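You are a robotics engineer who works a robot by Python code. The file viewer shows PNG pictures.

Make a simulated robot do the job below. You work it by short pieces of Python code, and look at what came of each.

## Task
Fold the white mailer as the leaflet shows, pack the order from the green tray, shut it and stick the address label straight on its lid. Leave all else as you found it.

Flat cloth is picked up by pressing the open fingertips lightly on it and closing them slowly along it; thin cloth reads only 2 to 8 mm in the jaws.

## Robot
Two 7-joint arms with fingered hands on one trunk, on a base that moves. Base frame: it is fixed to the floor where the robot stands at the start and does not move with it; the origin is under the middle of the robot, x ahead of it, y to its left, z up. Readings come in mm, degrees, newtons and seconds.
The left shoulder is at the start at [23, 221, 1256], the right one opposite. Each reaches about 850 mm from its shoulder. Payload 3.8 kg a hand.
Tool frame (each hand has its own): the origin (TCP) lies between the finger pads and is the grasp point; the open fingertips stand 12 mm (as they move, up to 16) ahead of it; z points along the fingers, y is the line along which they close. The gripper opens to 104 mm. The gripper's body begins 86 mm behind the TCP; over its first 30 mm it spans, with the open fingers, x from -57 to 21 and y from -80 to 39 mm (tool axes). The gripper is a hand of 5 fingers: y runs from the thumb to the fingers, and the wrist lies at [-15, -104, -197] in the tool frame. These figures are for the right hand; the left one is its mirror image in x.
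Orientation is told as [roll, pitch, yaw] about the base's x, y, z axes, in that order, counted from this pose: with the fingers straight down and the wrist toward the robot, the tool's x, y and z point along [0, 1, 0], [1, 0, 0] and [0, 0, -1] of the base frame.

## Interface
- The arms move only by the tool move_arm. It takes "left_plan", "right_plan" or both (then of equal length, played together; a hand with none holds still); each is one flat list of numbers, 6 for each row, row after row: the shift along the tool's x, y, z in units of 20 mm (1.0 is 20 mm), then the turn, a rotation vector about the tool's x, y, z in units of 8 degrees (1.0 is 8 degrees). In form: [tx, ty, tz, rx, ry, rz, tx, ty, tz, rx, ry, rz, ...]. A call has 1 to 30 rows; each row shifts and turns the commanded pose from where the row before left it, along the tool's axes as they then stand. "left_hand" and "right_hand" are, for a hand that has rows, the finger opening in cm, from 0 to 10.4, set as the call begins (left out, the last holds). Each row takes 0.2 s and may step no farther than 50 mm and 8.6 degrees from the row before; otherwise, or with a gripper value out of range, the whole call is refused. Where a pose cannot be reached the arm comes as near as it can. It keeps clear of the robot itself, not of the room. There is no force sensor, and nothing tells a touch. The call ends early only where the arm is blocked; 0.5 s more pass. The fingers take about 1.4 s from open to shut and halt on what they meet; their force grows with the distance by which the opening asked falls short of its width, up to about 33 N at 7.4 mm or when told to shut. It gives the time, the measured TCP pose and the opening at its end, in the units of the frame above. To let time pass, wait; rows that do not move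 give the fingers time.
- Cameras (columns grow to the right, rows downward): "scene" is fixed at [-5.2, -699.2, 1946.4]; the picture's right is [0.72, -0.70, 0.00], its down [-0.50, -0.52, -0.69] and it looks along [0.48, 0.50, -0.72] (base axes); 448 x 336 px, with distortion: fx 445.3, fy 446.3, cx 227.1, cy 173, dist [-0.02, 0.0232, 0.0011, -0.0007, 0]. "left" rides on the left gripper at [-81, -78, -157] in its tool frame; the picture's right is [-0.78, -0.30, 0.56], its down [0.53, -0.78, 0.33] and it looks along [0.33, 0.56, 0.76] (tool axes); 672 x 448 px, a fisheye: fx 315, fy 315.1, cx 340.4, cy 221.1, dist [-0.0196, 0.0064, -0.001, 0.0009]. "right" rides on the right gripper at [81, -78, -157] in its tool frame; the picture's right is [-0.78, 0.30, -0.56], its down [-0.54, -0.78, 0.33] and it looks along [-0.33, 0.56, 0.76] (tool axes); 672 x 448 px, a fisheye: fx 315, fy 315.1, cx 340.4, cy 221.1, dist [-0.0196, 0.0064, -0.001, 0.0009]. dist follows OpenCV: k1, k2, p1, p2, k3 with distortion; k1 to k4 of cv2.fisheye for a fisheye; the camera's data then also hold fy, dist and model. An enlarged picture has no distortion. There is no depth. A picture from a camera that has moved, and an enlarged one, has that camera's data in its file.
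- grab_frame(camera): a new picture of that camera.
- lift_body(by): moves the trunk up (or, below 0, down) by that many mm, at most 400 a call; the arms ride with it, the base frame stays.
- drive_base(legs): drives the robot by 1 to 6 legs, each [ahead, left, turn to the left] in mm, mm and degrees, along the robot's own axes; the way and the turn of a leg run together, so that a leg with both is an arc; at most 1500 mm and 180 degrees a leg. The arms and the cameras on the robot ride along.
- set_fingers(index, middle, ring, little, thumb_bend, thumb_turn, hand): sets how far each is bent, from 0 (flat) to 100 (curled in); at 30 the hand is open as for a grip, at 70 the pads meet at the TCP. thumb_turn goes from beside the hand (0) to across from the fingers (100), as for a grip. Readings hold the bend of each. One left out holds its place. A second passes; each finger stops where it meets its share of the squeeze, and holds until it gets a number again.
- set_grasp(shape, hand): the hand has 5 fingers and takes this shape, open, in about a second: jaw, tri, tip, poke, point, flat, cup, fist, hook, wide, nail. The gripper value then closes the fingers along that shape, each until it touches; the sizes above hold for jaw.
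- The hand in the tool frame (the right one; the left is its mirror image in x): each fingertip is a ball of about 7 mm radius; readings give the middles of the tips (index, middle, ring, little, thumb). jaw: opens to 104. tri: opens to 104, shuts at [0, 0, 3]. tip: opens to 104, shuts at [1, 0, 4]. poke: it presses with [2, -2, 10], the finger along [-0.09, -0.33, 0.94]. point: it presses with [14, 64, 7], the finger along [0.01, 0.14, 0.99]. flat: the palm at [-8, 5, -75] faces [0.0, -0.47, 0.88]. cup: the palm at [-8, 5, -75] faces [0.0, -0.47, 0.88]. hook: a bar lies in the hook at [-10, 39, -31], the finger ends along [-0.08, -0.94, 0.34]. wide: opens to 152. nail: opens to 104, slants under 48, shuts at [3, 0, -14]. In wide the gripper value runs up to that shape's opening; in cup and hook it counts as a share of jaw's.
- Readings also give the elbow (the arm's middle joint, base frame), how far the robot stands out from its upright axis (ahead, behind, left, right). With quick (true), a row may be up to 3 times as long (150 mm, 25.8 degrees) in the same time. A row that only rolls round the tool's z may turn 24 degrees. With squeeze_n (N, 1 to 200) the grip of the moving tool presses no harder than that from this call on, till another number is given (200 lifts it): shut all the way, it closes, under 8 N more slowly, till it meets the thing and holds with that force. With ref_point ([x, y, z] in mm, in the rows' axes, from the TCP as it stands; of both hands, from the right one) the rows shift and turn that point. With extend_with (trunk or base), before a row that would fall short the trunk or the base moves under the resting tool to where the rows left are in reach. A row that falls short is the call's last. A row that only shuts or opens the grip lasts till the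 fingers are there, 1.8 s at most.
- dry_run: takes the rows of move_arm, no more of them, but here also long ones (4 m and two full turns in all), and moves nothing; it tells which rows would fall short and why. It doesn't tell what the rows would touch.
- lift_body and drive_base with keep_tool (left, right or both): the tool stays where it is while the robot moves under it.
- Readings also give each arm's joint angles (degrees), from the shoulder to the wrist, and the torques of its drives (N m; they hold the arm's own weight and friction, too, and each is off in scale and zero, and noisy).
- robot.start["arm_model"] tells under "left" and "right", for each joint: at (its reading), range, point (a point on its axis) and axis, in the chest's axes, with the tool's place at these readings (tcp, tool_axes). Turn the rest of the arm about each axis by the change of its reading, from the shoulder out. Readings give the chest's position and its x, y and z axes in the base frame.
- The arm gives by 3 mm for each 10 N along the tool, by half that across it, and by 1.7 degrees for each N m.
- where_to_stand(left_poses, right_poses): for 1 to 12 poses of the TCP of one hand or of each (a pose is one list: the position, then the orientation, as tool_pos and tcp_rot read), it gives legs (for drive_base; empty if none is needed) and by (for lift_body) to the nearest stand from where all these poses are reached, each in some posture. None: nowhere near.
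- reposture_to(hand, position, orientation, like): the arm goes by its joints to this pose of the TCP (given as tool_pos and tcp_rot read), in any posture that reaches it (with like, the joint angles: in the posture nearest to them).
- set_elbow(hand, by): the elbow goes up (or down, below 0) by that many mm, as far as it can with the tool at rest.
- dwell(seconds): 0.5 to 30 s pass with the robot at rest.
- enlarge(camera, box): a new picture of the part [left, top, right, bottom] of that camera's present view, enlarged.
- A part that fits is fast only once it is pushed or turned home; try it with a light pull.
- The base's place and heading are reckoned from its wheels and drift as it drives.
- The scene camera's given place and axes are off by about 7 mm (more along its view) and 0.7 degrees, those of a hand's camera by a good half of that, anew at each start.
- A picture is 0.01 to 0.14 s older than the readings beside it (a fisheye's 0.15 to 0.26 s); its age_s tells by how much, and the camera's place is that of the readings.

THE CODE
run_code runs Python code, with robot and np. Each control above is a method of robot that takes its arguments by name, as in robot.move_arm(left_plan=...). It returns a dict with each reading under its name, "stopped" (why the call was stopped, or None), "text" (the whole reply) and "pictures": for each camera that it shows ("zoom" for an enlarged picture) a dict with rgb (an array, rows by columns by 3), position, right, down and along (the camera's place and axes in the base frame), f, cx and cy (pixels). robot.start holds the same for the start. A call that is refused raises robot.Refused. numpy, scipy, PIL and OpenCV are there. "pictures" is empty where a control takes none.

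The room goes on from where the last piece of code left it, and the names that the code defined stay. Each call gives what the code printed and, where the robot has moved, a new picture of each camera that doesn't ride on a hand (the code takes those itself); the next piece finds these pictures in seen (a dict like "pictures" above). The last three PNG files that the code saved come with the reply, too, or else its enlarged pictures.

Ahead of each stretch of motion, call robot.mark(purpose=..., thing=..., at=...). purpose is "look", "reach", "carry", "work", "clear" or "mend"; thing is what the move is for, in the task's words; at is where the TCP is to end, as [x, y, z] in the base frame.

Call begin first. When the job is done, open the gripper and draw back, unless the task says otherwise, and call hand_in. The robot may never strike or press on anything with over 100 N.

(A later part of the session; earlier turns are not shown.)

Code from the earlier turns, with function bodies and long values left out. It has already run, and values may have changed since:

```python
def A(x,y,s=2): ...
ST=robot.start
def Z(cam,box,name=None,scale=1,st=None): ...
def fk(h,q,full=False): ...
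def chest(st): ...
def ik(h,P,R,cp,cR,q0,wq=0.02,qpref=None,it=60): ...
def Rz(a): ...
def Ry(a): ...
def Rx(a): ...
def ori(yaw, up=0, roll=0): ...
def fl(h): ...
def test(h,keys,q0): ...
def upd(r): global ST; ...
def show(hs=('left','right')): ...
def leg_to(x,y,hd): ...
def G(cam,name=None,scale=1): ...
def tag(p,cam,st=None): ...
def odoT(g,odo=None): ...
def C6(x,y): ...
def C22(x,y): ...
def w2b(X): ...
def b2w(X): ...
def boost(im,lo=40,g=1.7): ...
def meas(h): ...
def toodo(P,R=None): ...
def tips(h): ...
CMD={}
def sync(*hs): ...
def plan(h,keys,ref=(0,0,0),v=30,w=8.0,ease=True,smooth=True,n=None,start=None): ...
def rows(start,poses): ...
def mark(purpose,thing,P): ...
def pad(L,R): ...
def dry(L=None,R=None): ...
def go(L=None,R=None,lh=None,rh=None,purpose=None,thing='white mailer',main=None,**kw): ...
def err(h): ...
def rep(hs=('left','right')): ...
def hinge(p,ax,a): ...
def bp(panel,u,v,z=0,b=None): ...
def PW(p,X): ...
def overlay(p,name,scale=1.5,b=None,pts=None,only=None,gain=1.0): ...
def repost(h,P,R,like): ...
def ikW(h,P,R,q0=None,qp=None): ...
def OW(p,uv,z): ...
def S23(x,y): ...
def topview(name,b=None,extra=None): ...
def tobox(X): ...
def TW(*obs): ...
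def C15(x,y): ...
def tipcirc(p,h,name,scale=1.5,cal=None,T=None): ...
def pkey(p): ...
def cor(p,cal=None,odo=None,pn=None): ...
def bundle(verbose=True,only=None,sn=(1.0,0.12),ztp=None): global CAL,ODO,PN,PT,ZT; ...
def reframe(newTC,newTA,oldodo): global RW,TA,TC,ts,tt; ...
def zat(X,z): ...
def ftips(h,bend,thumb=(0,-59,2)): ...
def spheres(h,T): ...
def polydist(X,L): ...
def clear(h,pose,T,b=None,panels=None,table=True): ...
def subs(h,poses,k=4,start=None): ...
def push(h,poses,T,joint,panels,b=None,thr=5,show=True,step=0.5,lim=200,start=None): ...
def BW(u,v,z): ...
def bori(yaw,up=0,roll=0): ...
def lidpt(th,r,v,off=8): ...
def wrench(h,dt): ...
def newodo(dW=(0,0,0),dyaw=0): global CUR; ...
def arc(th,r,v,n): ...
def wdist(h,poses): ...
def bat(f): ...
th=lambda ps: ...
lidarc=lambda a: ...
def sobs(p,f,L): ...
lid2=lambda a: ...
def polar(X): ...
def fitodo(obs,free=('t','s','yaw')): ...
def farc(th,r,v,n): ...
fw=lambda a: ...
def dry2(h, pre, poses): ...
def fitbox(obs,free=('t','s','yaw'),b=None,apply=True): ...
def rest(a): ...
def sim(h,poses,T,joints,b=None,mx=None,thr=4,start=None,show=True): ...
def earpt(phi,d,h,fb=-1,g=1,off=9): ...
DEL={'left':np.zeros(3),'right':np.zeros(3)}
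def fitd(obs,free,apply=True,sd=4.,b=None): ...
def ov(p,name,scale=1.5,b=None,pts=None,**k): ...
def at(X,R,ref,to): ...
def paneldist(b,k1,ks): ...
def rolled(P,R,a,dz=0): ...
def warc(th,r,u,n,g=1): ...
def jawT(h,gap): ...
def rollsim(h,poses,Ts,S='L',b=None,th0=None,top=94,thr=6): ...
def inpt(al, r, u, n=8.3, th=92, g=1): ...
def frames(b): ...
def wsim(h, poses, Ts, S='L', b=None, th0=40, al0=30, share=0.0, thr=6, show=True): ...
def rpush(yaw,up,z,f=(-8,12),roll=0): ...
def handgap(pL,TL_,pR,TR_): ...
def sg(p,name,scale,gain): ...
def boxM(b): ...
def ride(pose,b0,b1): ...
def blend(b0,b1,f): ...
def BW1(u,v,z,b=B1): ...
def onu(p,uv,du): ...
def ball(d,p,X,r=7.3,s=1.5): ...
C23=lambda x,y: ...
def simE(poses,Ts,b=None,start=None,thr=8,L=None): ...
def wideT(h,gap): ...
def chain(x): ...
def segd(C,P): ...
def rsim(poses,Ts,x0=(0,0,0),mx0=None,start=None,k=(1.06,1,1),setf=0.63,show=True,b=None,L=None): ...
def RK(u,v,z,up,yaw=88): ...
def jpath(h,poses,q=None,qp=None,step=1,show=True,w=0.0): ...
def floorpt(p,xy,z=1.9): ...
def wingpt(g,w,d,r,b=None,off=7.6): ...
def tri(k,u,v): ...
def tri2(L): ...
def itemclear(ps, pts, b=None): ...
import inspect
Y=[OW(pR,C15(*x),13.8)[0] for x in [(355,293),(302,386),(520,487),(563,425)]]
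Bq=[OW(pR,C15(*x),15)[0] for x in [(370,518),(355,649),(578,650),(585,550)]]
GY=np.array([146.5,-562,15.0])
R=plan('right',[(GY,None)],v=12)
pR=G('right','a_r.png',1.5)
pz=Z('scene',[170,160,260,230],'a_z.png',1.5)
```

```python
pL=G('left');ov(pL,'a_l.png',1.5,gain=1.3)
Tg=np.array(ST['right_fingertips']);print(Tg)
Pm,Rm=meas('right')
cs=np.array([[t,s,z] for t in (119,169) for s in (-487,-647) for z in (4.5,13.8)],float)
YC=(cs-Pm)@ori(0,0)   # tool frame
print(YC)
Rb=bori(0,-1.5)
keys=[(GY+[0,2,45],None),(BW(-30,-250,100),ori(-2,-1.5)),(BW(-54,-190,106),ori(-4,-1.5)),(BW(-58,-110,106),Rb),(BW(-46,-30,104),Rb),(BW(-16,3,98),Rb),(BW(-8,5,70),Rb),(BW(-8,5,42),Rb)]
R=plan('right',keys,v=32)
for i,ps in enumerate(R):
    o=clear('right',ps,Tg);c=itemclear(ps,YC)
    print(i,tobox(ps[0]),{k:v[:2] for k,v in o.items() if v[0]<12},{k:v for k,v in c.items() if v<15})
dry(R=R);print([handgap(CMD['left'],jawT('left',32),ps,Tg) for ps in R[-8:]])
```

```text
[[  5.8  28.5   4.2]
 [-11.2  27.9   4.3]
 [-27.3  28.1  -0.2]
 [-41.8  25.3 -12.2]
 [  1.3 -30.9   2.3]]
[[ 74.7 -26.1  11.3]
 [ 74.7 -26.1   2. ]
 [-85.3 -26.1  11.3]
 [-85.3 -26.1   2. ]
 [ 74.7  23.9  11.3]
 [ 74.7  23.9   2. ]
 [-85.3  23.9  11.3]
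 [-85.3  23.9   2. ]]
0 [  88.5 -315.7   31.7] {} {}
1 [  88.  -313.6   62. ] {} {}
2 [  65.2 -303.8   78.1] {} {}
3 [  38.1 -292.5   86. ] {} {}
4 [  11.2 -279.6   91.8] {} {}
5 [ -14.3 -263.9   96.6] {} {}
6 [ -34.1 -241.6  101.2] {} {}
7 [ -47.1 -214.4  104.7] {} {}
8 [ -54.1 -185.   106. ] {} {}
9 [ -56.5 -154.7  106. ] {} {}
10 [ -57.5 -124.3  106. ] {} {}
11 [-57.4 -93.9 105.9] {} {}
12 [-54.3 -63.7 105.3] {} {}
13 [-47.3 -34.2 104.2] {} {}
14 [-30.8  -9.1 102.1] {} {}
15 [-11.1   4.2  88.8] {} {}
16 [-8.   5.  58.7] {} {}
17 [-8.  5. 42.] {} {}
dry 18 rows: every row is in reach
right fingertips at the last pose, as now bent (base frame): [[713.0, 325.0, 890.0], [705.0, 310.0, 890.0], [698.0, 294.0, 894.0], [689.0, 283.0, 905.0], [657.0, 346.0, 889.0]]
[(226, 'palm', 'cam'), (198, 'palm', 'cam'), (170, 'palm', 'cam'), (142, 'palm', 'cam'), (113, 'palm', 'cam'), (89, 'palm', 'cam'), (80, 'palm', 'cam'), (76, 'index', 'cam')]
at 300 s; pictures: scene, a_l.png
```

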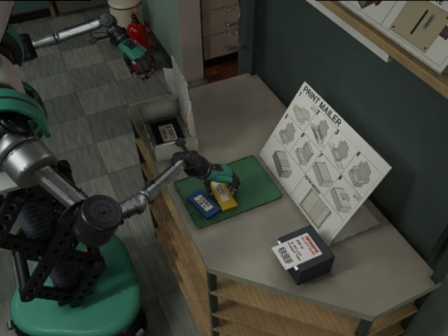

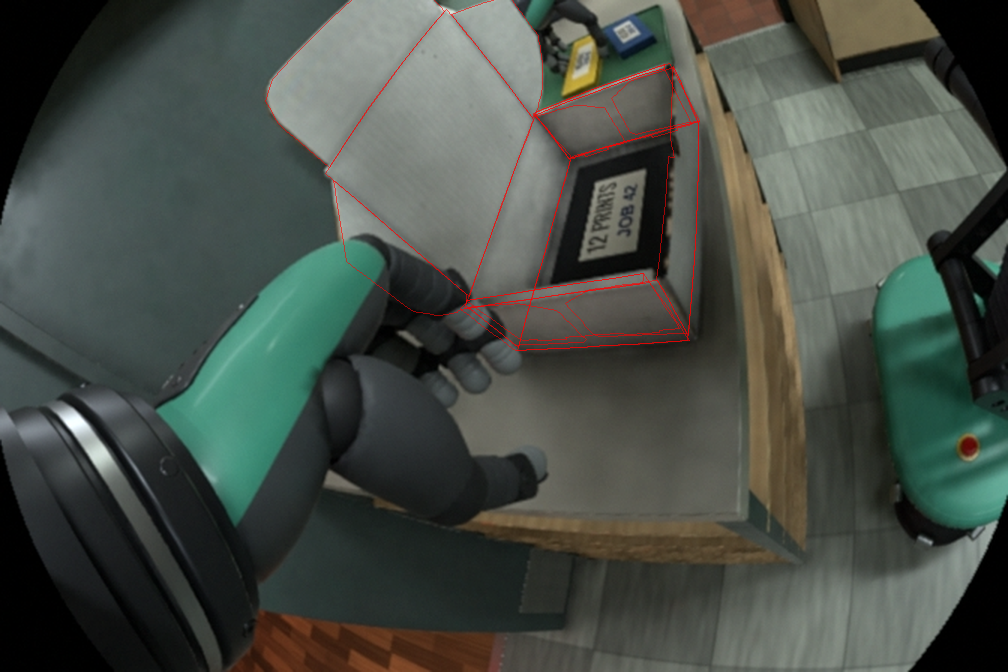

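```python
z1=Z('left',[280,20,500,250]);print(z1['rgb'].shape);sg(z1,'a_z.png',2,1.5);ov(z1,'a_z2.png',2,gain=1.5)
z2=Z('scene',[120,50,220,170]);print(z2['rgb'].shape);ov(z2,'a_z3.png',2,gain=1.5)
```

```text
(672, 672, 3)
(333, 448, 3)
at 300 s; pictures: a_z.png, a_z2.png, a_z3.png
```

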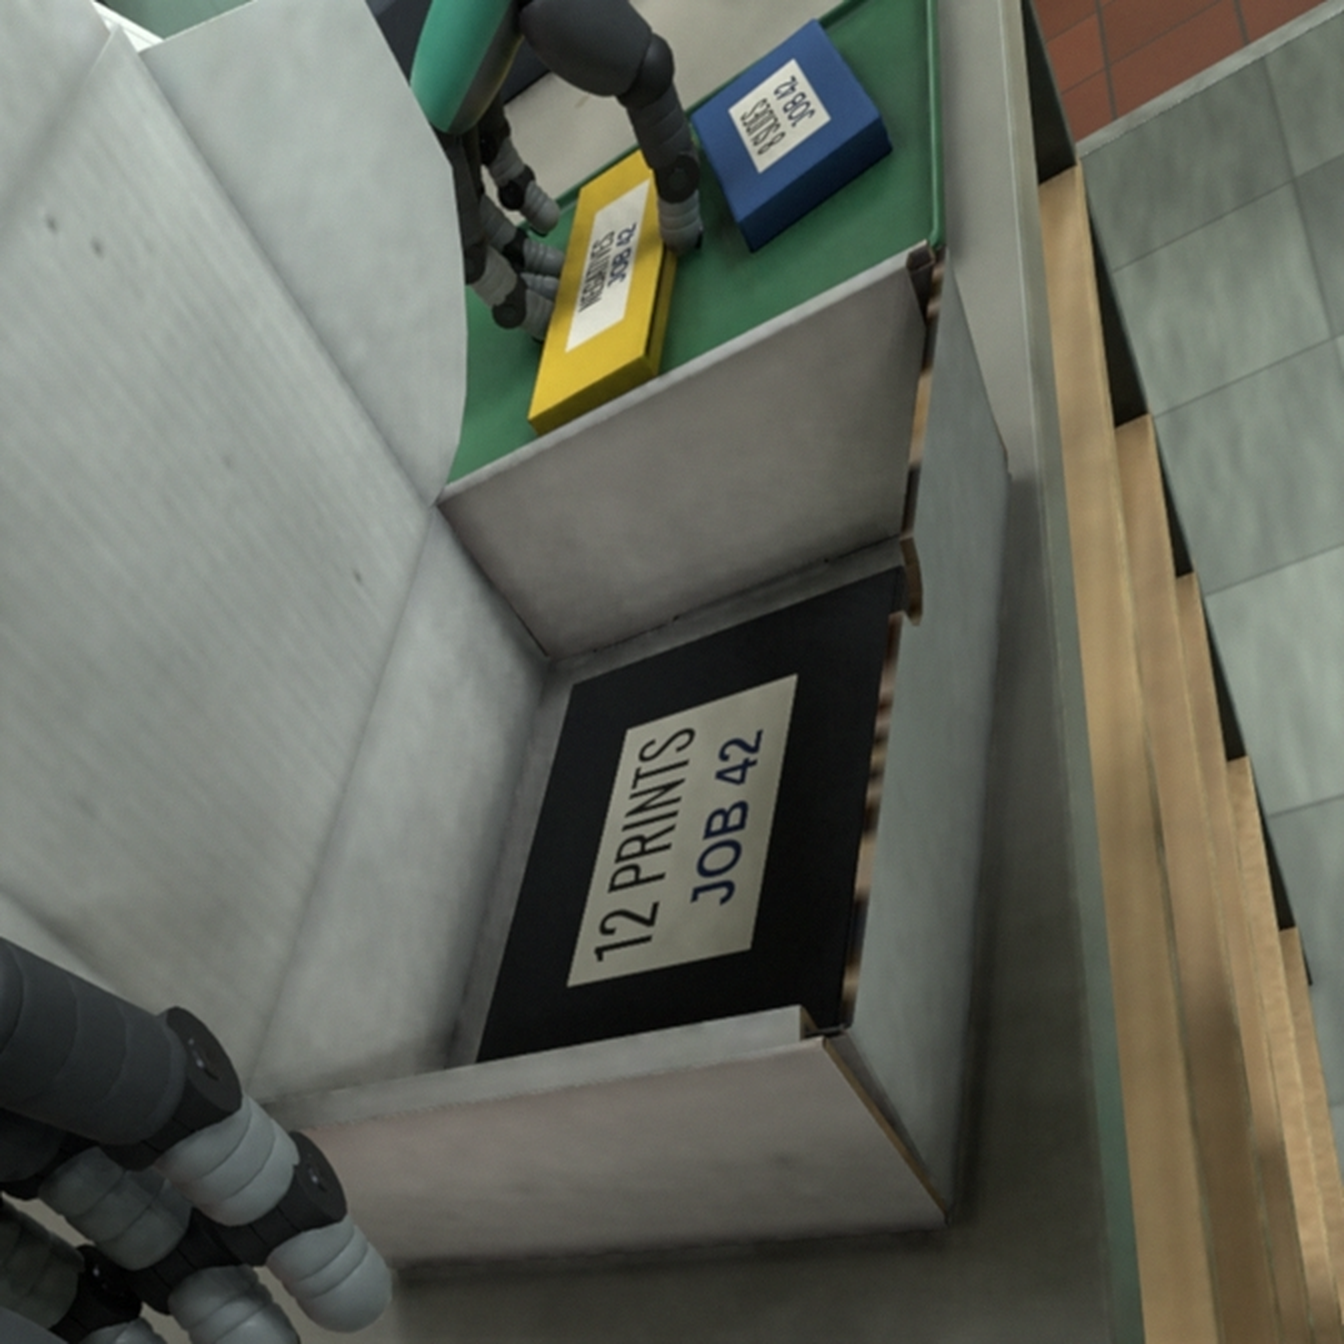

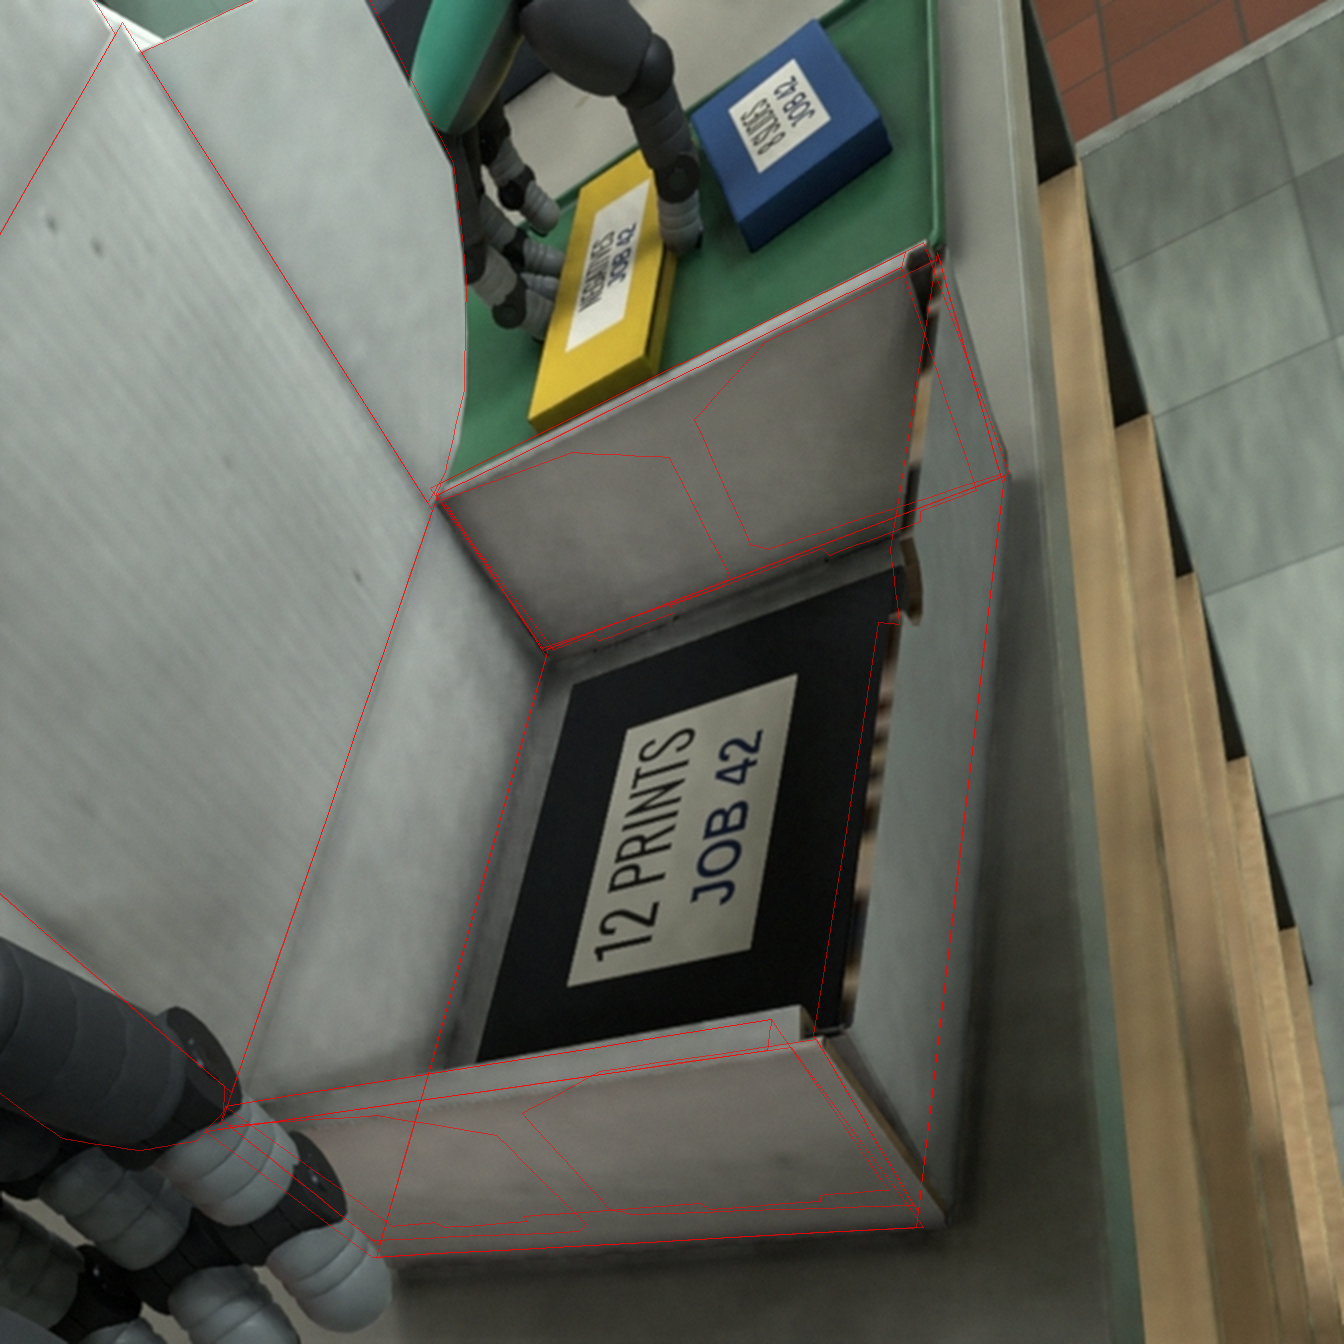

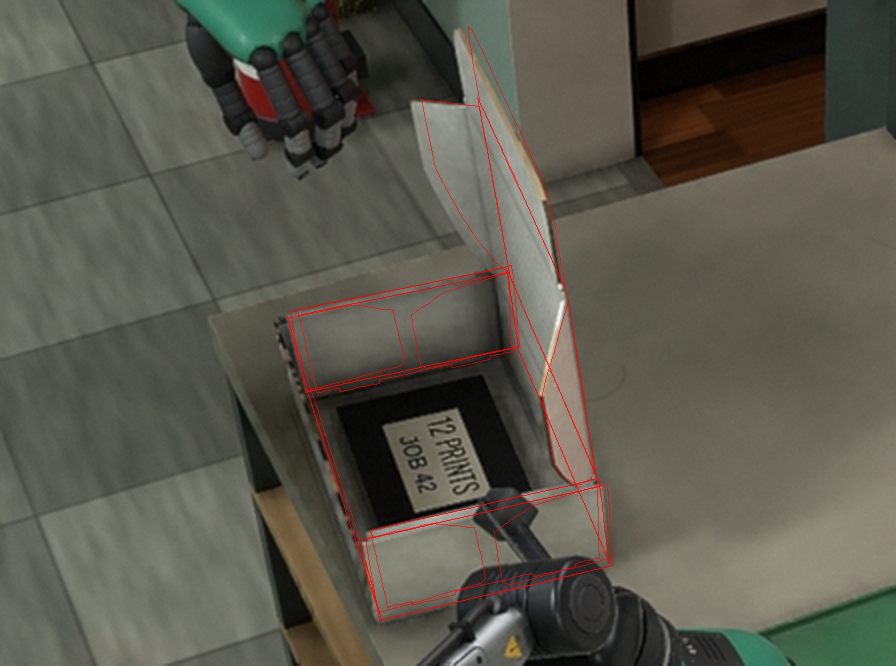

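```python
f2=lambda x,y:A(x,y,2)
obs=sobs(z1,f2,[(947,1220,'oL',-76.5,117.5),(1009,476,'base',-75,-117.5),(549,657,'base',75,-110),(437,503,'lid',145,-106),(115,27,'lid',290,-106),(143,53,'wR',283,-106),(846,1027,'F',-144,114),(939,258,'F',-144,-114),(824,1037,'oL',-76.5,188)])+sobs(z2,f2,[(379,619,'base',-75,-117.5),(608,564,'base',76,-117.5),(412,101,'wL',263,166),(541,394,'wR',263,-166),(564,298,'wR',283,-106),(466,104,'wL',283,106),(279,321,'F',-144,114)])
b=fitd(obs,['t','s','yaw','F','lid','wL','wR'])
ov(z1,'a_z2.png',1.5,gain=1.5);ov(z2,'a_z3.png',2,gain=1.5)
```

```text
{'t': 91.1, 's': -236.1, 'yaw': -5.6, 'F': 86.6, 'lid': 1.1, 'wL': 29.1, 'wR': 31.8} hand offsets {'left': array([-1. ,  1.3,  2.2])} res [2.3 1.9 4.9 4.8 3.7 1.4 2.1 4.6 0.8 1.  0.3 0.6 0.8 0.5 2.1 1. ]
at 300 s; pictures: a_z2.png, a_z3.png
```

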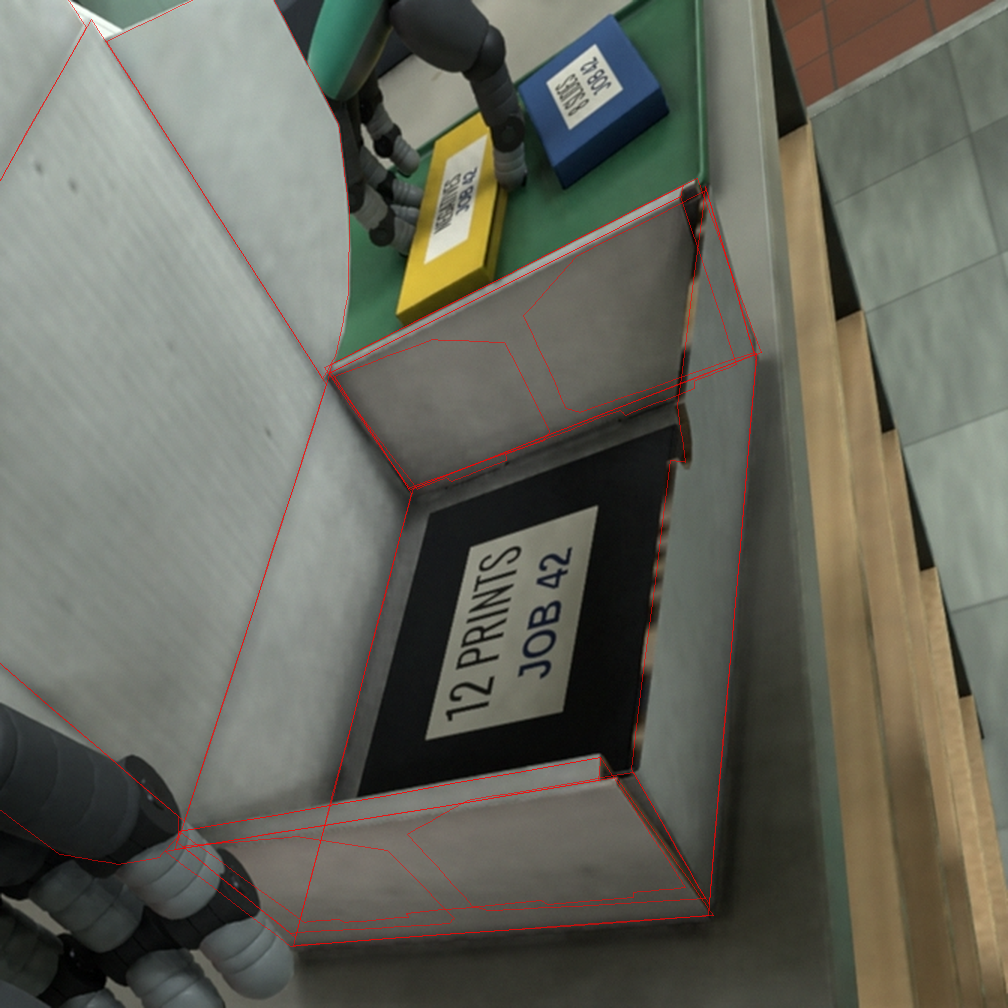

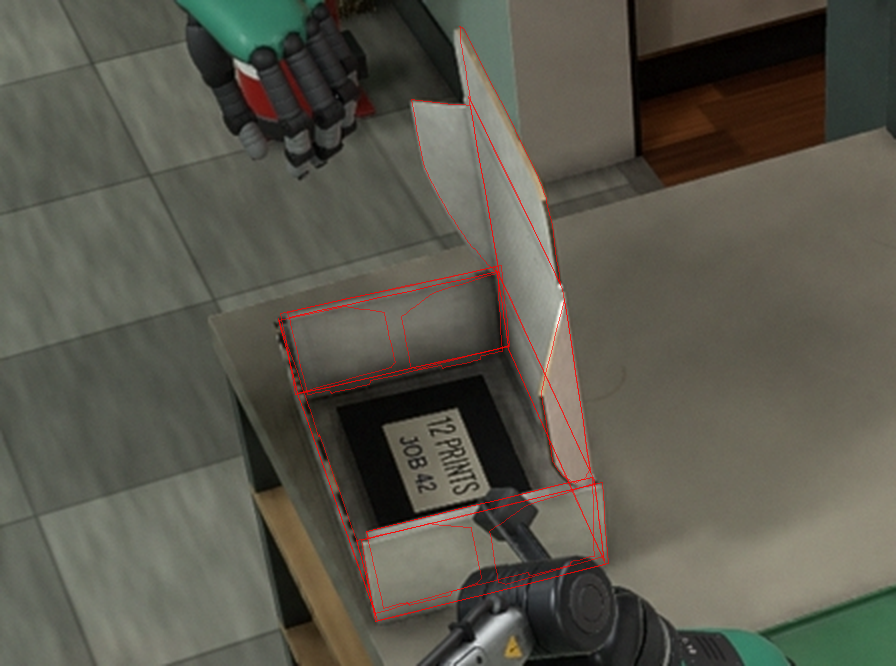

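```python
Rb=bori(0,-1.5)
keys=[(GY+[0,2,45],None),(BW(-30,-250,100),ori(-2,-1.5)),(BW(-54,-190,106),ori(-4,-1.5)),(BW(-58,-110,106),Rb),(BW(-46,-30,104),Rb),(BW(-16,3,98),Rb),(BW(-7,5,70),Rb),(BW(-7,5,38),Rb)]
R=plan('right',keys,v=32)
print([min((v[0],k,v[1]) for k,v in clear('right',ps,Tg).items()) for ps in R])
go(R=R[:3],purpose=None) if False else None
go(R=R,purpose='carry',thing='yellow NEGATIVES sleeve')
rep(('right',))
pR=G('right','a_r.png',1.5);z1=Z('left',[280,20,500,250]);ov(z1,'a_z2.png',1.5,gain=1.5,only=['F','oL'])
```

```text
[(21.0, 'table', 'middle'), (51.5, 'table', 'middle'), (67.5, 'table', 'middle'), (75.4, 'table', 'middle'), (81.1, 'table', 'middle'), (85.7, 'wR', 'index'), (67.8, 'wR', 'index'), (50.9, 'wR', 'index'), (38.8, 'wR', 'index'), (30.2, 'wR', 'middle'), (20.2, 'oR', 'index'), (22.3, 'pR', 'middle'), (22.3, 'F', 'thumb'), (20.6, 'F', 'thumb'), (25.0, 'F', 'thumb'), (17.2, 'lid', 'middle'), (16.4, 'lid', 'middle'), (17.3, 'F', 'thumb')]
t 304.1 stopped None chest [191.7, 443.3, 1258.0]
right W [  86.5 -231.    36.2] [ 0.1 -1.5 -5.3] err [ 1.9 -0.5 -1.8] [ 0.1 -0.   0.4] gap 42.6 bend [54.0, 54.0, 55.0, 59.0, 55.0, 100.0]
   q [51.2, 12.5, -73.7, 91.7, 12.3, -86.3, 76.7] tq [14.06, -3.85, 4.69, 4.76, -0.91, 0.16, 0.12]
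   tipsW [[115.5, -227.8, 32.8], [113.4, -244.7, 32.6], [112.0, -260.7, 37.1], [106.5, -274.7, 48.6], [54.0, -228.1, 32.2]]
at 304 s; pictures: scene, a_r.png, a_z2.png
```

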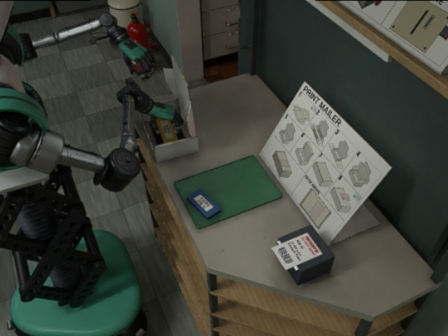

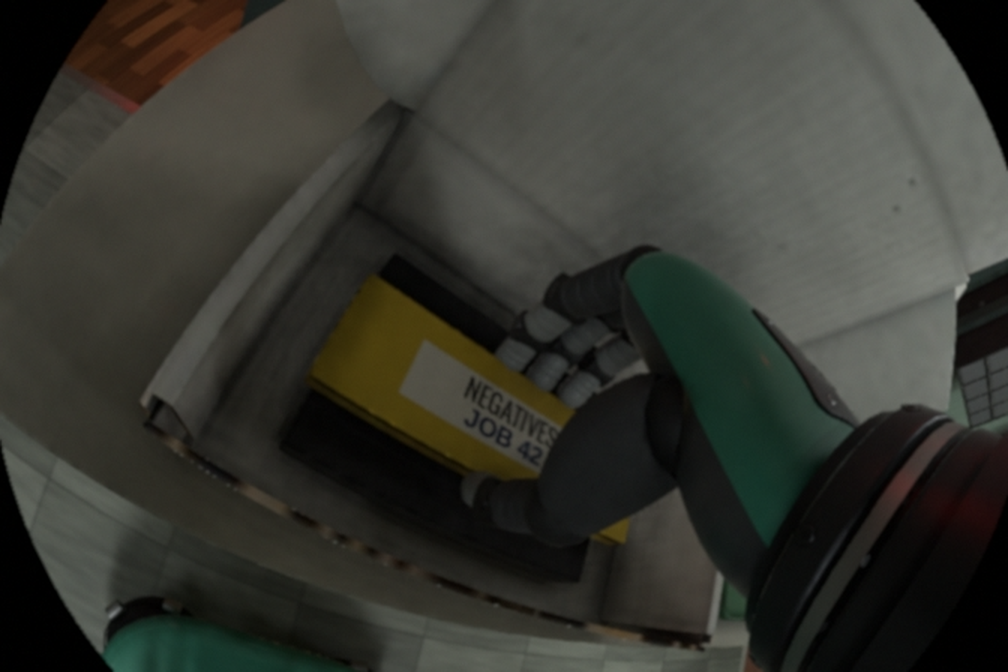

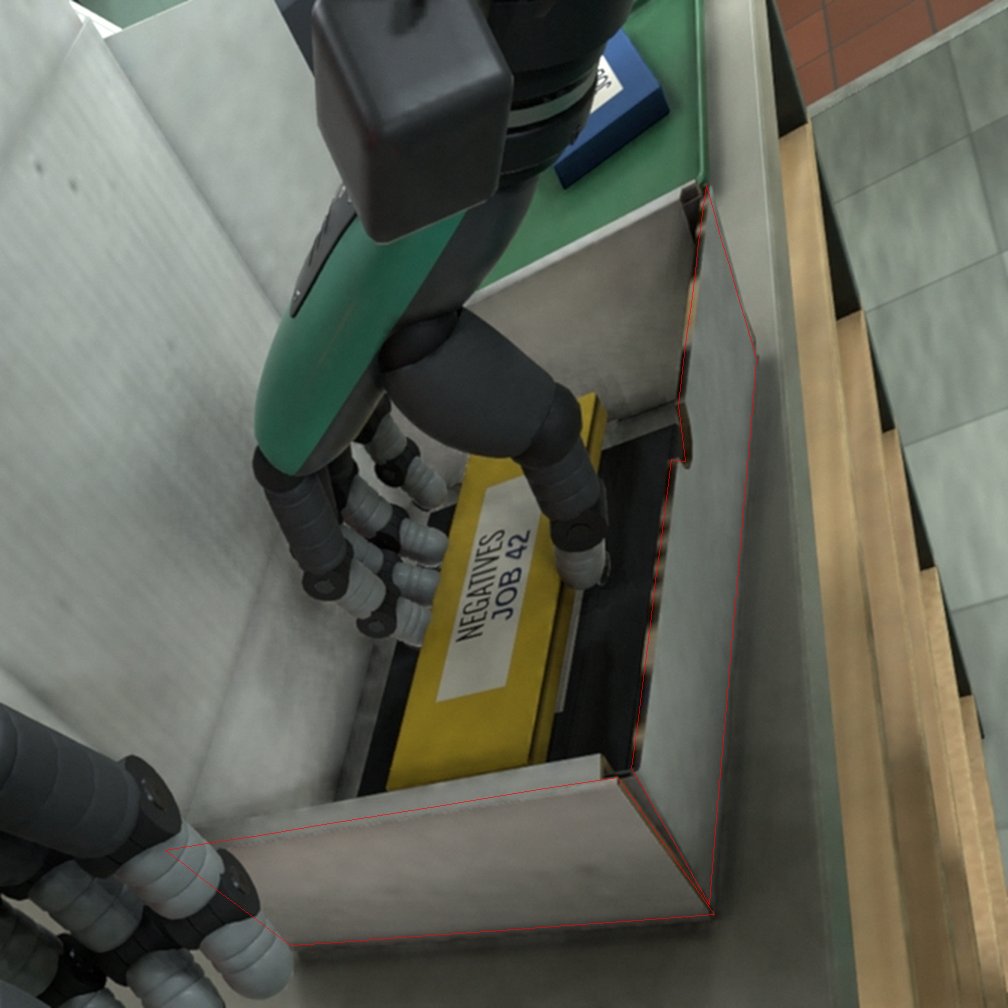

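```python
go(R=plan('right',[(BW(-7,5,27.5),None)],v=12),purpose='carry',thing='yellow NEGATIVES sleeve')
print(meas('right')[0],err('right'))
mark('clear','yellow NEGATIVES sleeve',CMD['right'][0])
go(R=[CMD['right']],rh=6.2)
rep(('right',))
z1=Z('left',[280,20,500,250]);ov(z1,'a_z2.png',1.5,gain=1.5,only=['F','oL'])
pz=Z('scene',[165,160,255,230],'a_z.png',2)
```

```text
[  86.  -230.5   30.3] (array([ 1.3, -0. ,  2.8]), array([ 0.4, -0.1, -0.1]))
t 306.2 stopped None chest [191.3, 444.1, 1258.8]
right W [  86.2 -231.6   29. ] [ 0.3 -1.3 -5.9] err [ 1.6 -1.1  1.5] [ 0.3  0.2 -0.2] gap 63.0 bend [46.0, 46.0, 46.0, 47.0, 46.0, 99.0]
   q [51.3, 12.5, -74.7, 90.8, 12.5, -85.4, 78.0] tq [11.6, -2.41, 2.74, 4.13, -0.01, -0.13, -0.04]
   tipsW [[124.9, -230.3, 26.0], [122.5, -246.7, 25.8], [120.7, -263.2, 29.8], [121.3, -277.0, 41.6], [45.7, -227.3, 25.0]]
at 306 s; pictures: scene, a_z2.png, a_z.png
```

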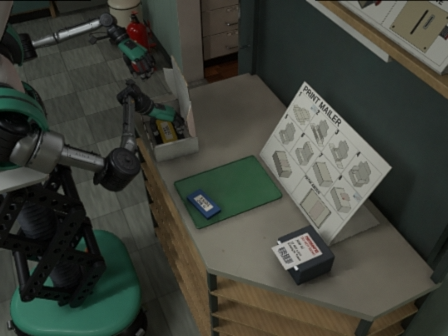

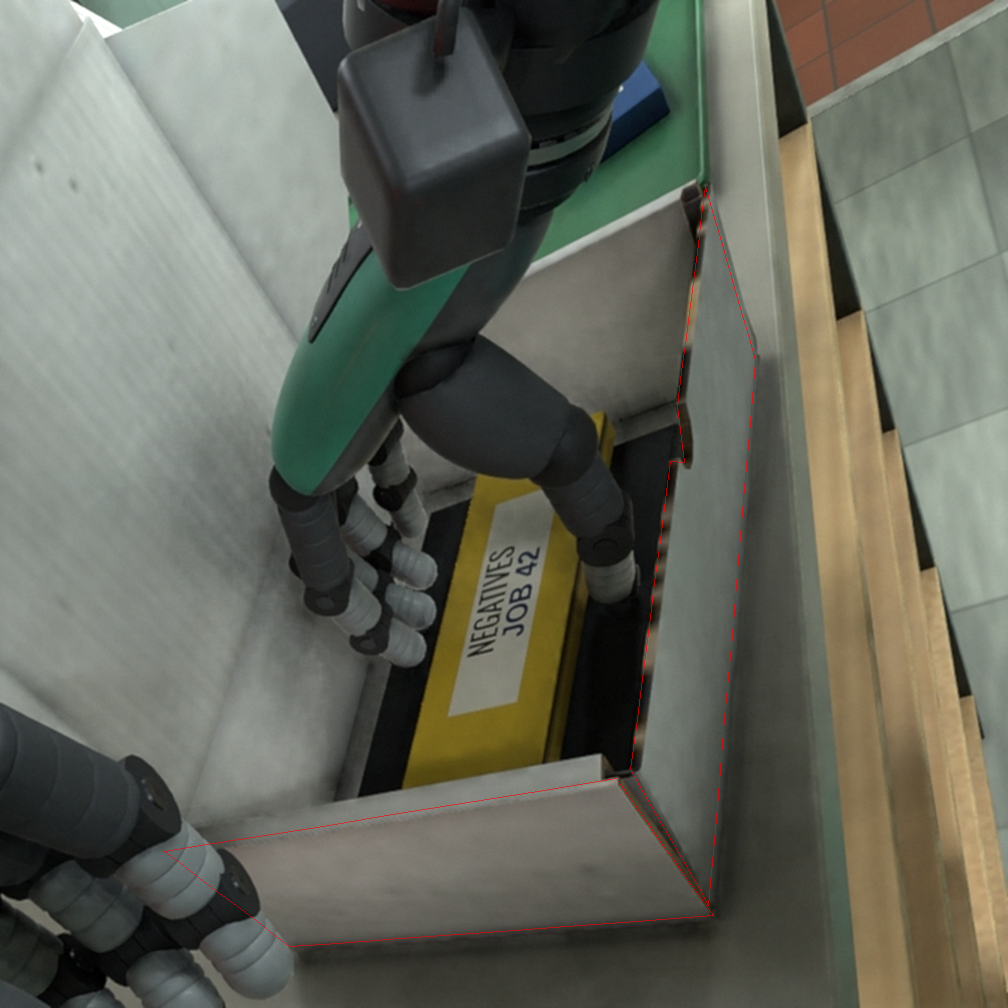

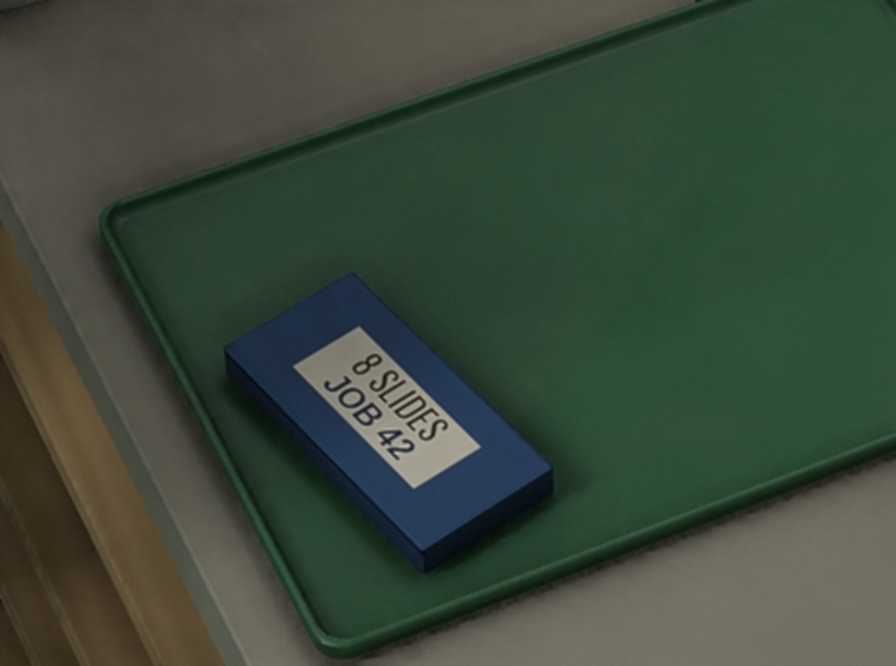

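```python
for z in (15,18):
    Bq=np.array([OW(pz,f2(*x),z)[0] for x in [(353,273),(225,349),(421,552),(552,468)]]);print(Bq,Bq.mean(0))
print([OW(pz,f2(*x),4.5)[0] for x in [(226,368),(424,574),(553,489)]])
print('rim',[OW(pz,f2(*x),7)[0] for x in [(105,220),(215,435),(320,640)]])
YB=13.5;Rg=ori(YB,-1.5);GB=np.array([72.5,-589.5,15.5])
T66=jawT('right',66)
keys=[(BW(-5,5,70),None),(BW(-8,3,94),None),(BW(-36,-30,104),None),(BW(-60,-110,104),None),(BW(-58,-190,100),ori(0,-1.5)),(BW(-20,-290,78),ori(9,-1.5)),(GB+[0,6,38],Rg),(GB+[0,0,20],Rg)]
R=plan('right',keys,v=34)
for ps in R: print(tobox(ps[0]),min((v[0],k,v[1]) for k,v in clear('right',ps,T66).items()))
dry(R=R)
```

```text
[[  87.2 -533.7   15. ]
 [  35.5 -546.4   15. ]
 [  60.5 -652.6   15. ]
 [ 112.7 -639.5   15. ]] [  73.9 -593.1   15. ]
[[  86.3 -536.2   18. ]
 [  34.7 -548.9   18. ]
 [  59.6 -654.8   18. ]
 [ 111.7 -641.7   18. ]] [  73.1 -595.4   18. ]
[array([  35.3, -545.7,    4.5]), array([  60.7, -653.6,    4.5]), array([ 112.7, -639.9,    4.5])]
rim [array([  21.7, -467.5,    7. ]), array([  20.7, -573. ,    7. ]), array([  19.8, -665.2,    7. ])]
[-5.3  5.1 46.1] (10.0, 'lid', 'middle')
[-5.5  4.6 80. ] (8.2, 'lid', 'middle')
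[-20.5  -9.6 101.2] (21.9, 'lid', 'middle')
[-39.6 -37.3 104. ] (20.1, 'F', 'thumb')
[-52.1 -68.8 104. ] (23.4, 'F', 'thumb')
[ -59.2 -101.9  104. ] (19.0, 'oR', 'middle')
[ -60.  -135.8  103.4] (20.8, 'oR', 'index')
[ -59.1 -169.7  101.5] (31.5, 'wR', 'middle')
[ -55.4 -203.2   98.5] (44.7, 'wR', 'index')
[ -45.1 -235.    92.6] (61.2, 'wR', 'index')
[ -31.3 -265.    84.8] (74.0, 'table', 'thumb')
[ -16.7 -294.4   76.2] (65.2, 'table', 'thumb')
[   1.3 -322.    68.4] (57.3, 'table', 'thumb')
[  15.7 -347.8   53.1] (42.1, 'table', 'thumb')
[  16.2 -353.5   35.5] (24.4, 'table', 'thumb')
dry 15 rows: every row is in reach
right fingertips at the last pose, as now bent (base frame): [[592.0, 1.0, 883.0], [590.0, -16.0, 883.0], [588.0, -33.0, 887.0], [589.0, -47.0, 899.0], [513.0, 3.0, 882.0]]
at 306 s; pictures: scene
```

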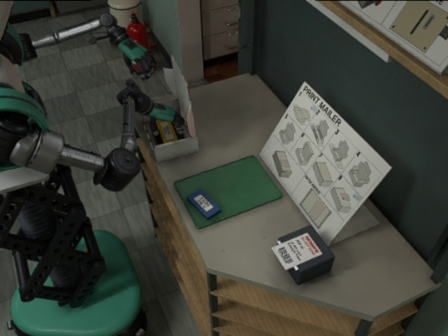

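```python
keys=[(BW(-7,5,70),None),(BW(-10,3,94),None),(BW(-36,-30,104),None),(BW(-60,-110,104),None),(BW(-58,-190,100),ori(0,-1.5)),(BW(-20,-290,78),ori(9,-1.5)),(GB+[0.5,4,42],Rg),(GB+[0.5,0,22],Rg)]
R=plan('right',keys,v=34);R+=plan('right',[(GB+[0.5,0,0],Rg)],v=12,start=R[-1])
go(R=R,rh=6.6,purpose='reach',thing='blue 8 SLIDES box')
rep(('right',))
pR=G('right','a_r.png',1.5);pz=Z('scene',[165,160,255,230],'a_z.png',1.5)
```

```text
t 309.9 stopped None chest [191.4, 444.2, 1259.1]
right W [  74.1 -588.    15.4] [ 0.  -1.4 13.5] err [ 1.1  1.5 -0.1] [-0.   0.1  0. ] gap 66.0 bend [45.0, 45.0, 45.0, 45.0, 45.0, 99.0]
   q [38.8, 74.0, -63.2, 107.9, 46.3, -36.1, 35.4] tq [10.08, 6.83, 5.46, 1.77, -0.26, 0.18, -0.05]
   tipsW [[110.9, -573.0, 12.4], [115.5, -589.6, 13.1], [119.4, -605.8, 16.3], [125.5, -619.1, 28.4], [31.9, -597.4, 12.5]]
at 310 s; pictures: scene, a_r.png, a_z.png
```

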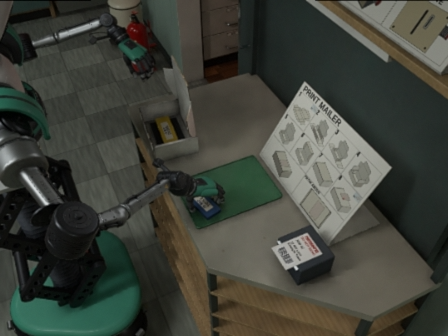

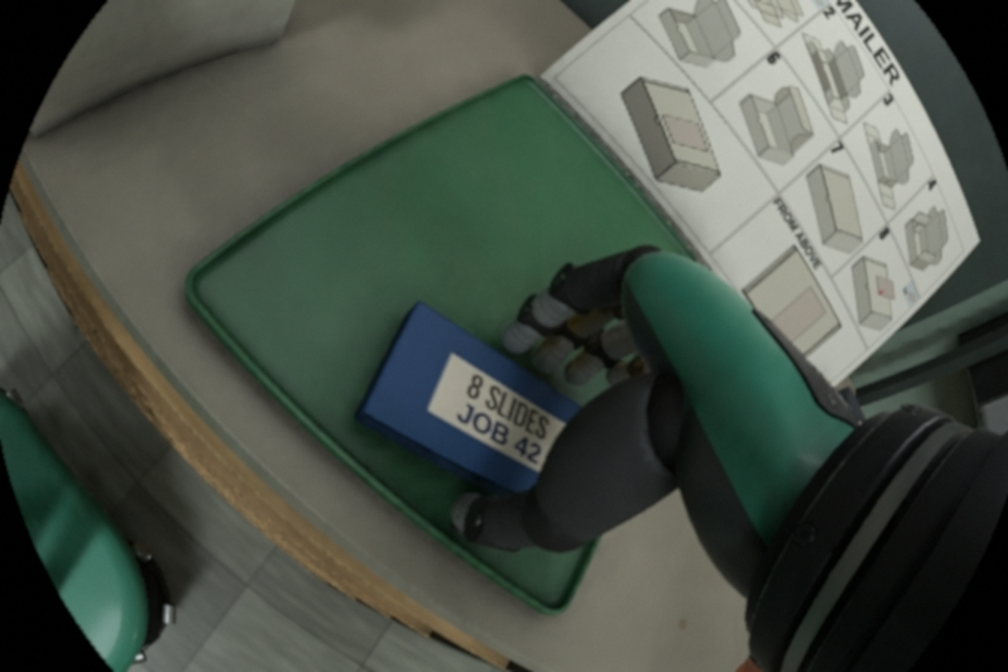

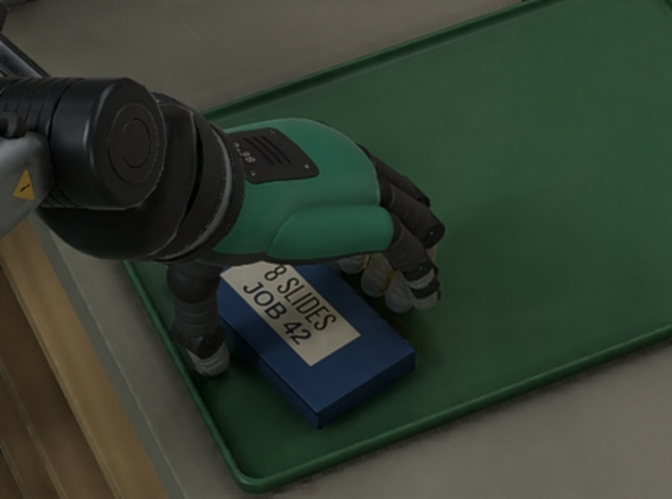

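```python
go(R=[CMD['right']],rh=0,squeeze_n=16)
rep(('right',))
pR=G('right','a_r.png',1.5);z1=Z('left',[280,20,500,250]);ov(z1,'a_z2.png',1.5,gain=1.5)
```

```text
t 311.2 stopped None chest [191.1, 444.5, 1259.1]
right W [  73.6 -588.1   15.6] [-0.1 -1.3 13.5] err [0.6 1.4 0.1] [-0.1  0.2  0. ] gap 47.8 bend [53.0, 53.0, 54.0, 57.0, 50.0, 100.0]
   q [38.9, 74.0, -63.2, 107.9, 46.5, -36.3, 35.3] tq [9.95, 7.41, 5.27, 2.51, -0.25, 0.42, 0.06]
   tipsW [[100.1, -575.7, 12.5], [104.3, -592.4, 12.0], [107.8, -608.4, 14.5], [109.2, -622.0, 28.3], [39.3, -596.5, 12.0]]
at 311 s; pictures: scene, a_r.png, a_z2.png
```

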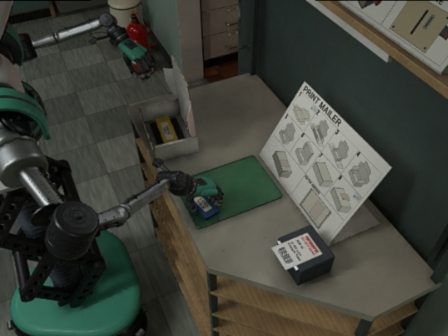

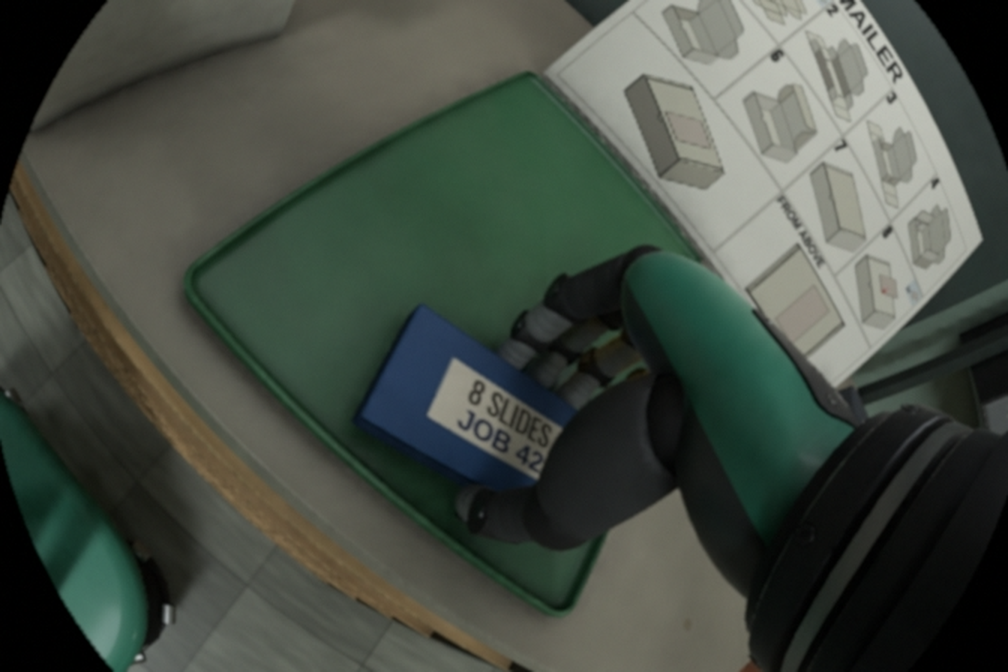

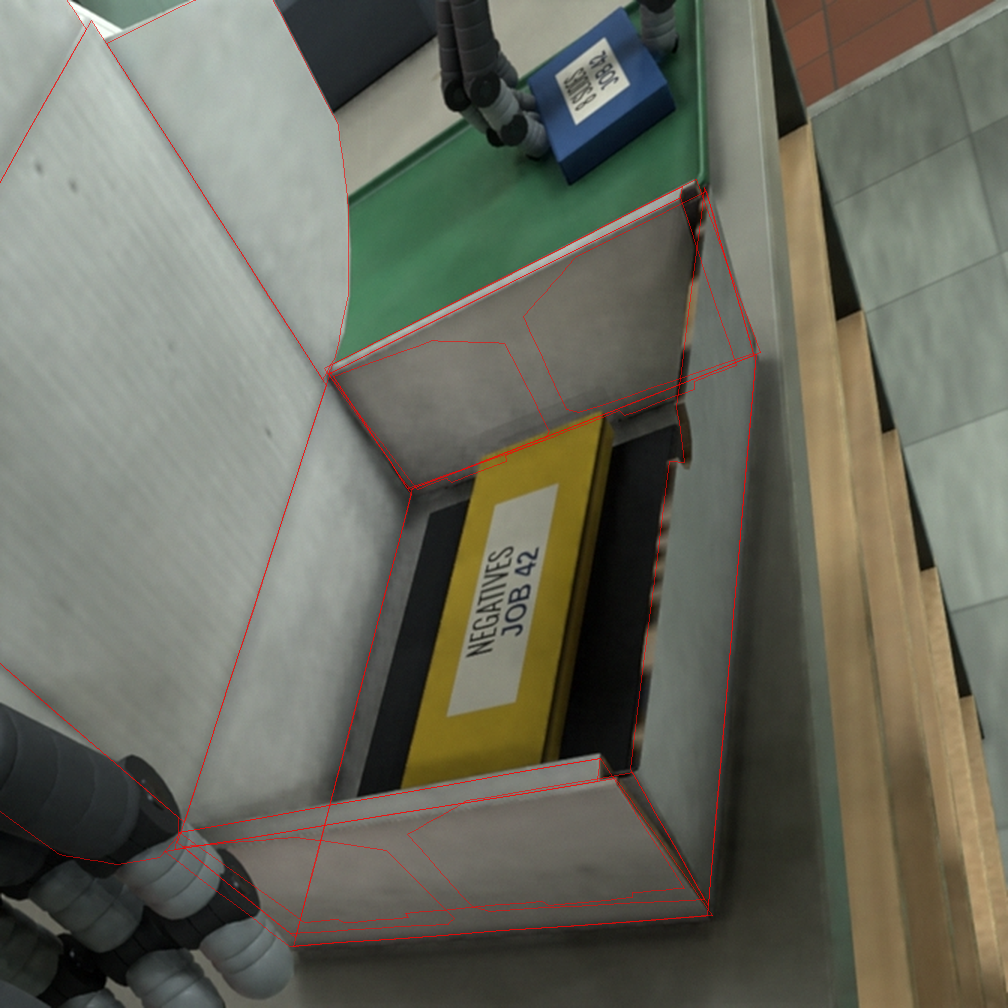

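```python
Tg=np.array(ST['right_fingertips'])
keys=[(GB+[0,4,42],None),(BW(-34,-270,96),ori(6,-1.5)),(BW(-56,-190,106),ori(-1,-1.5)),(BW(-58,-110,106),Rb),(BW(-46,-30,104),Rb),(BW(-16,3,98),Rb),(BW(-6.5,5,72),Rb),(BW(-6.5,5,47),Rb)]
R=plan('right',keys,v=32);R+=plan('right',[(BW(-6.5,5,37),Rb)],v=12,start=R[-1])
print([min((v[0],k,v[1]) for k,v in clear('right',ps,Tg).items()) for ps in R])
go(R=R,purpose='carry',thing='blue 8 SLIDES box')
rep(('right',))
pR=G('right','a_r.png',1.5);z1=Z('left',[280,20,500,250]);ov(z1,'a_z2.png',1.5,gain=1.5,only=['F','oL'])
```

```text
[(21.0, 'table', 'thumb'), (50.8, 'table', 'thumb'), (67.0, 'table', 'thumb'), (76.2, 'table', 'thumb'), (83.0, 'table', 'thumb'), (73.7, 'wR', 'index'), (55.1, 'wR', 'index'), (41.9, 'wR', 'index'), (31.6, 'wR', 'middle'), (21.1, 'oR', 'index'), (21.0, 'oR', 'middle'), (23.4, 'F', 'thumb'), (20.8, 'F', 'thumb'), (20.0, 'F', 'thumb'), (18.9, 'lid', 'middle'), (14.9, 'lid', 'middle'), (15.9, 'lid', 'middle'), (15.2, 'F', 'thumb')]
t 315.2 stopped None chest [189.0, 443.1, 1258.7]
right W [  85.2 -228.    42. ] [-0.  -1.6 -5.6] err [0.  2.5 5. ] [-0.  -0.1  0.1] gap 45.0 bend [53.0, 53.0, 54.0, 58.0, 52.0, 100.0]
   q [52.4, 12.1, -74.5, 91.5, 13.3, -86.8, 77.6] tq [11.14, -3.01, 3.07, 3.31, -0.03, 0.06, 0.0]
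   tipsW [[114.3, -224.9, 39.0], [112.9, -242.1, 38.5], [111.6, -258.2, 42.0], [105.1, -272.5, 54.9], [50.6, -226.0, 38.6]]
at 315 s; pictures: scene, a_r.png, a_z2.png
```

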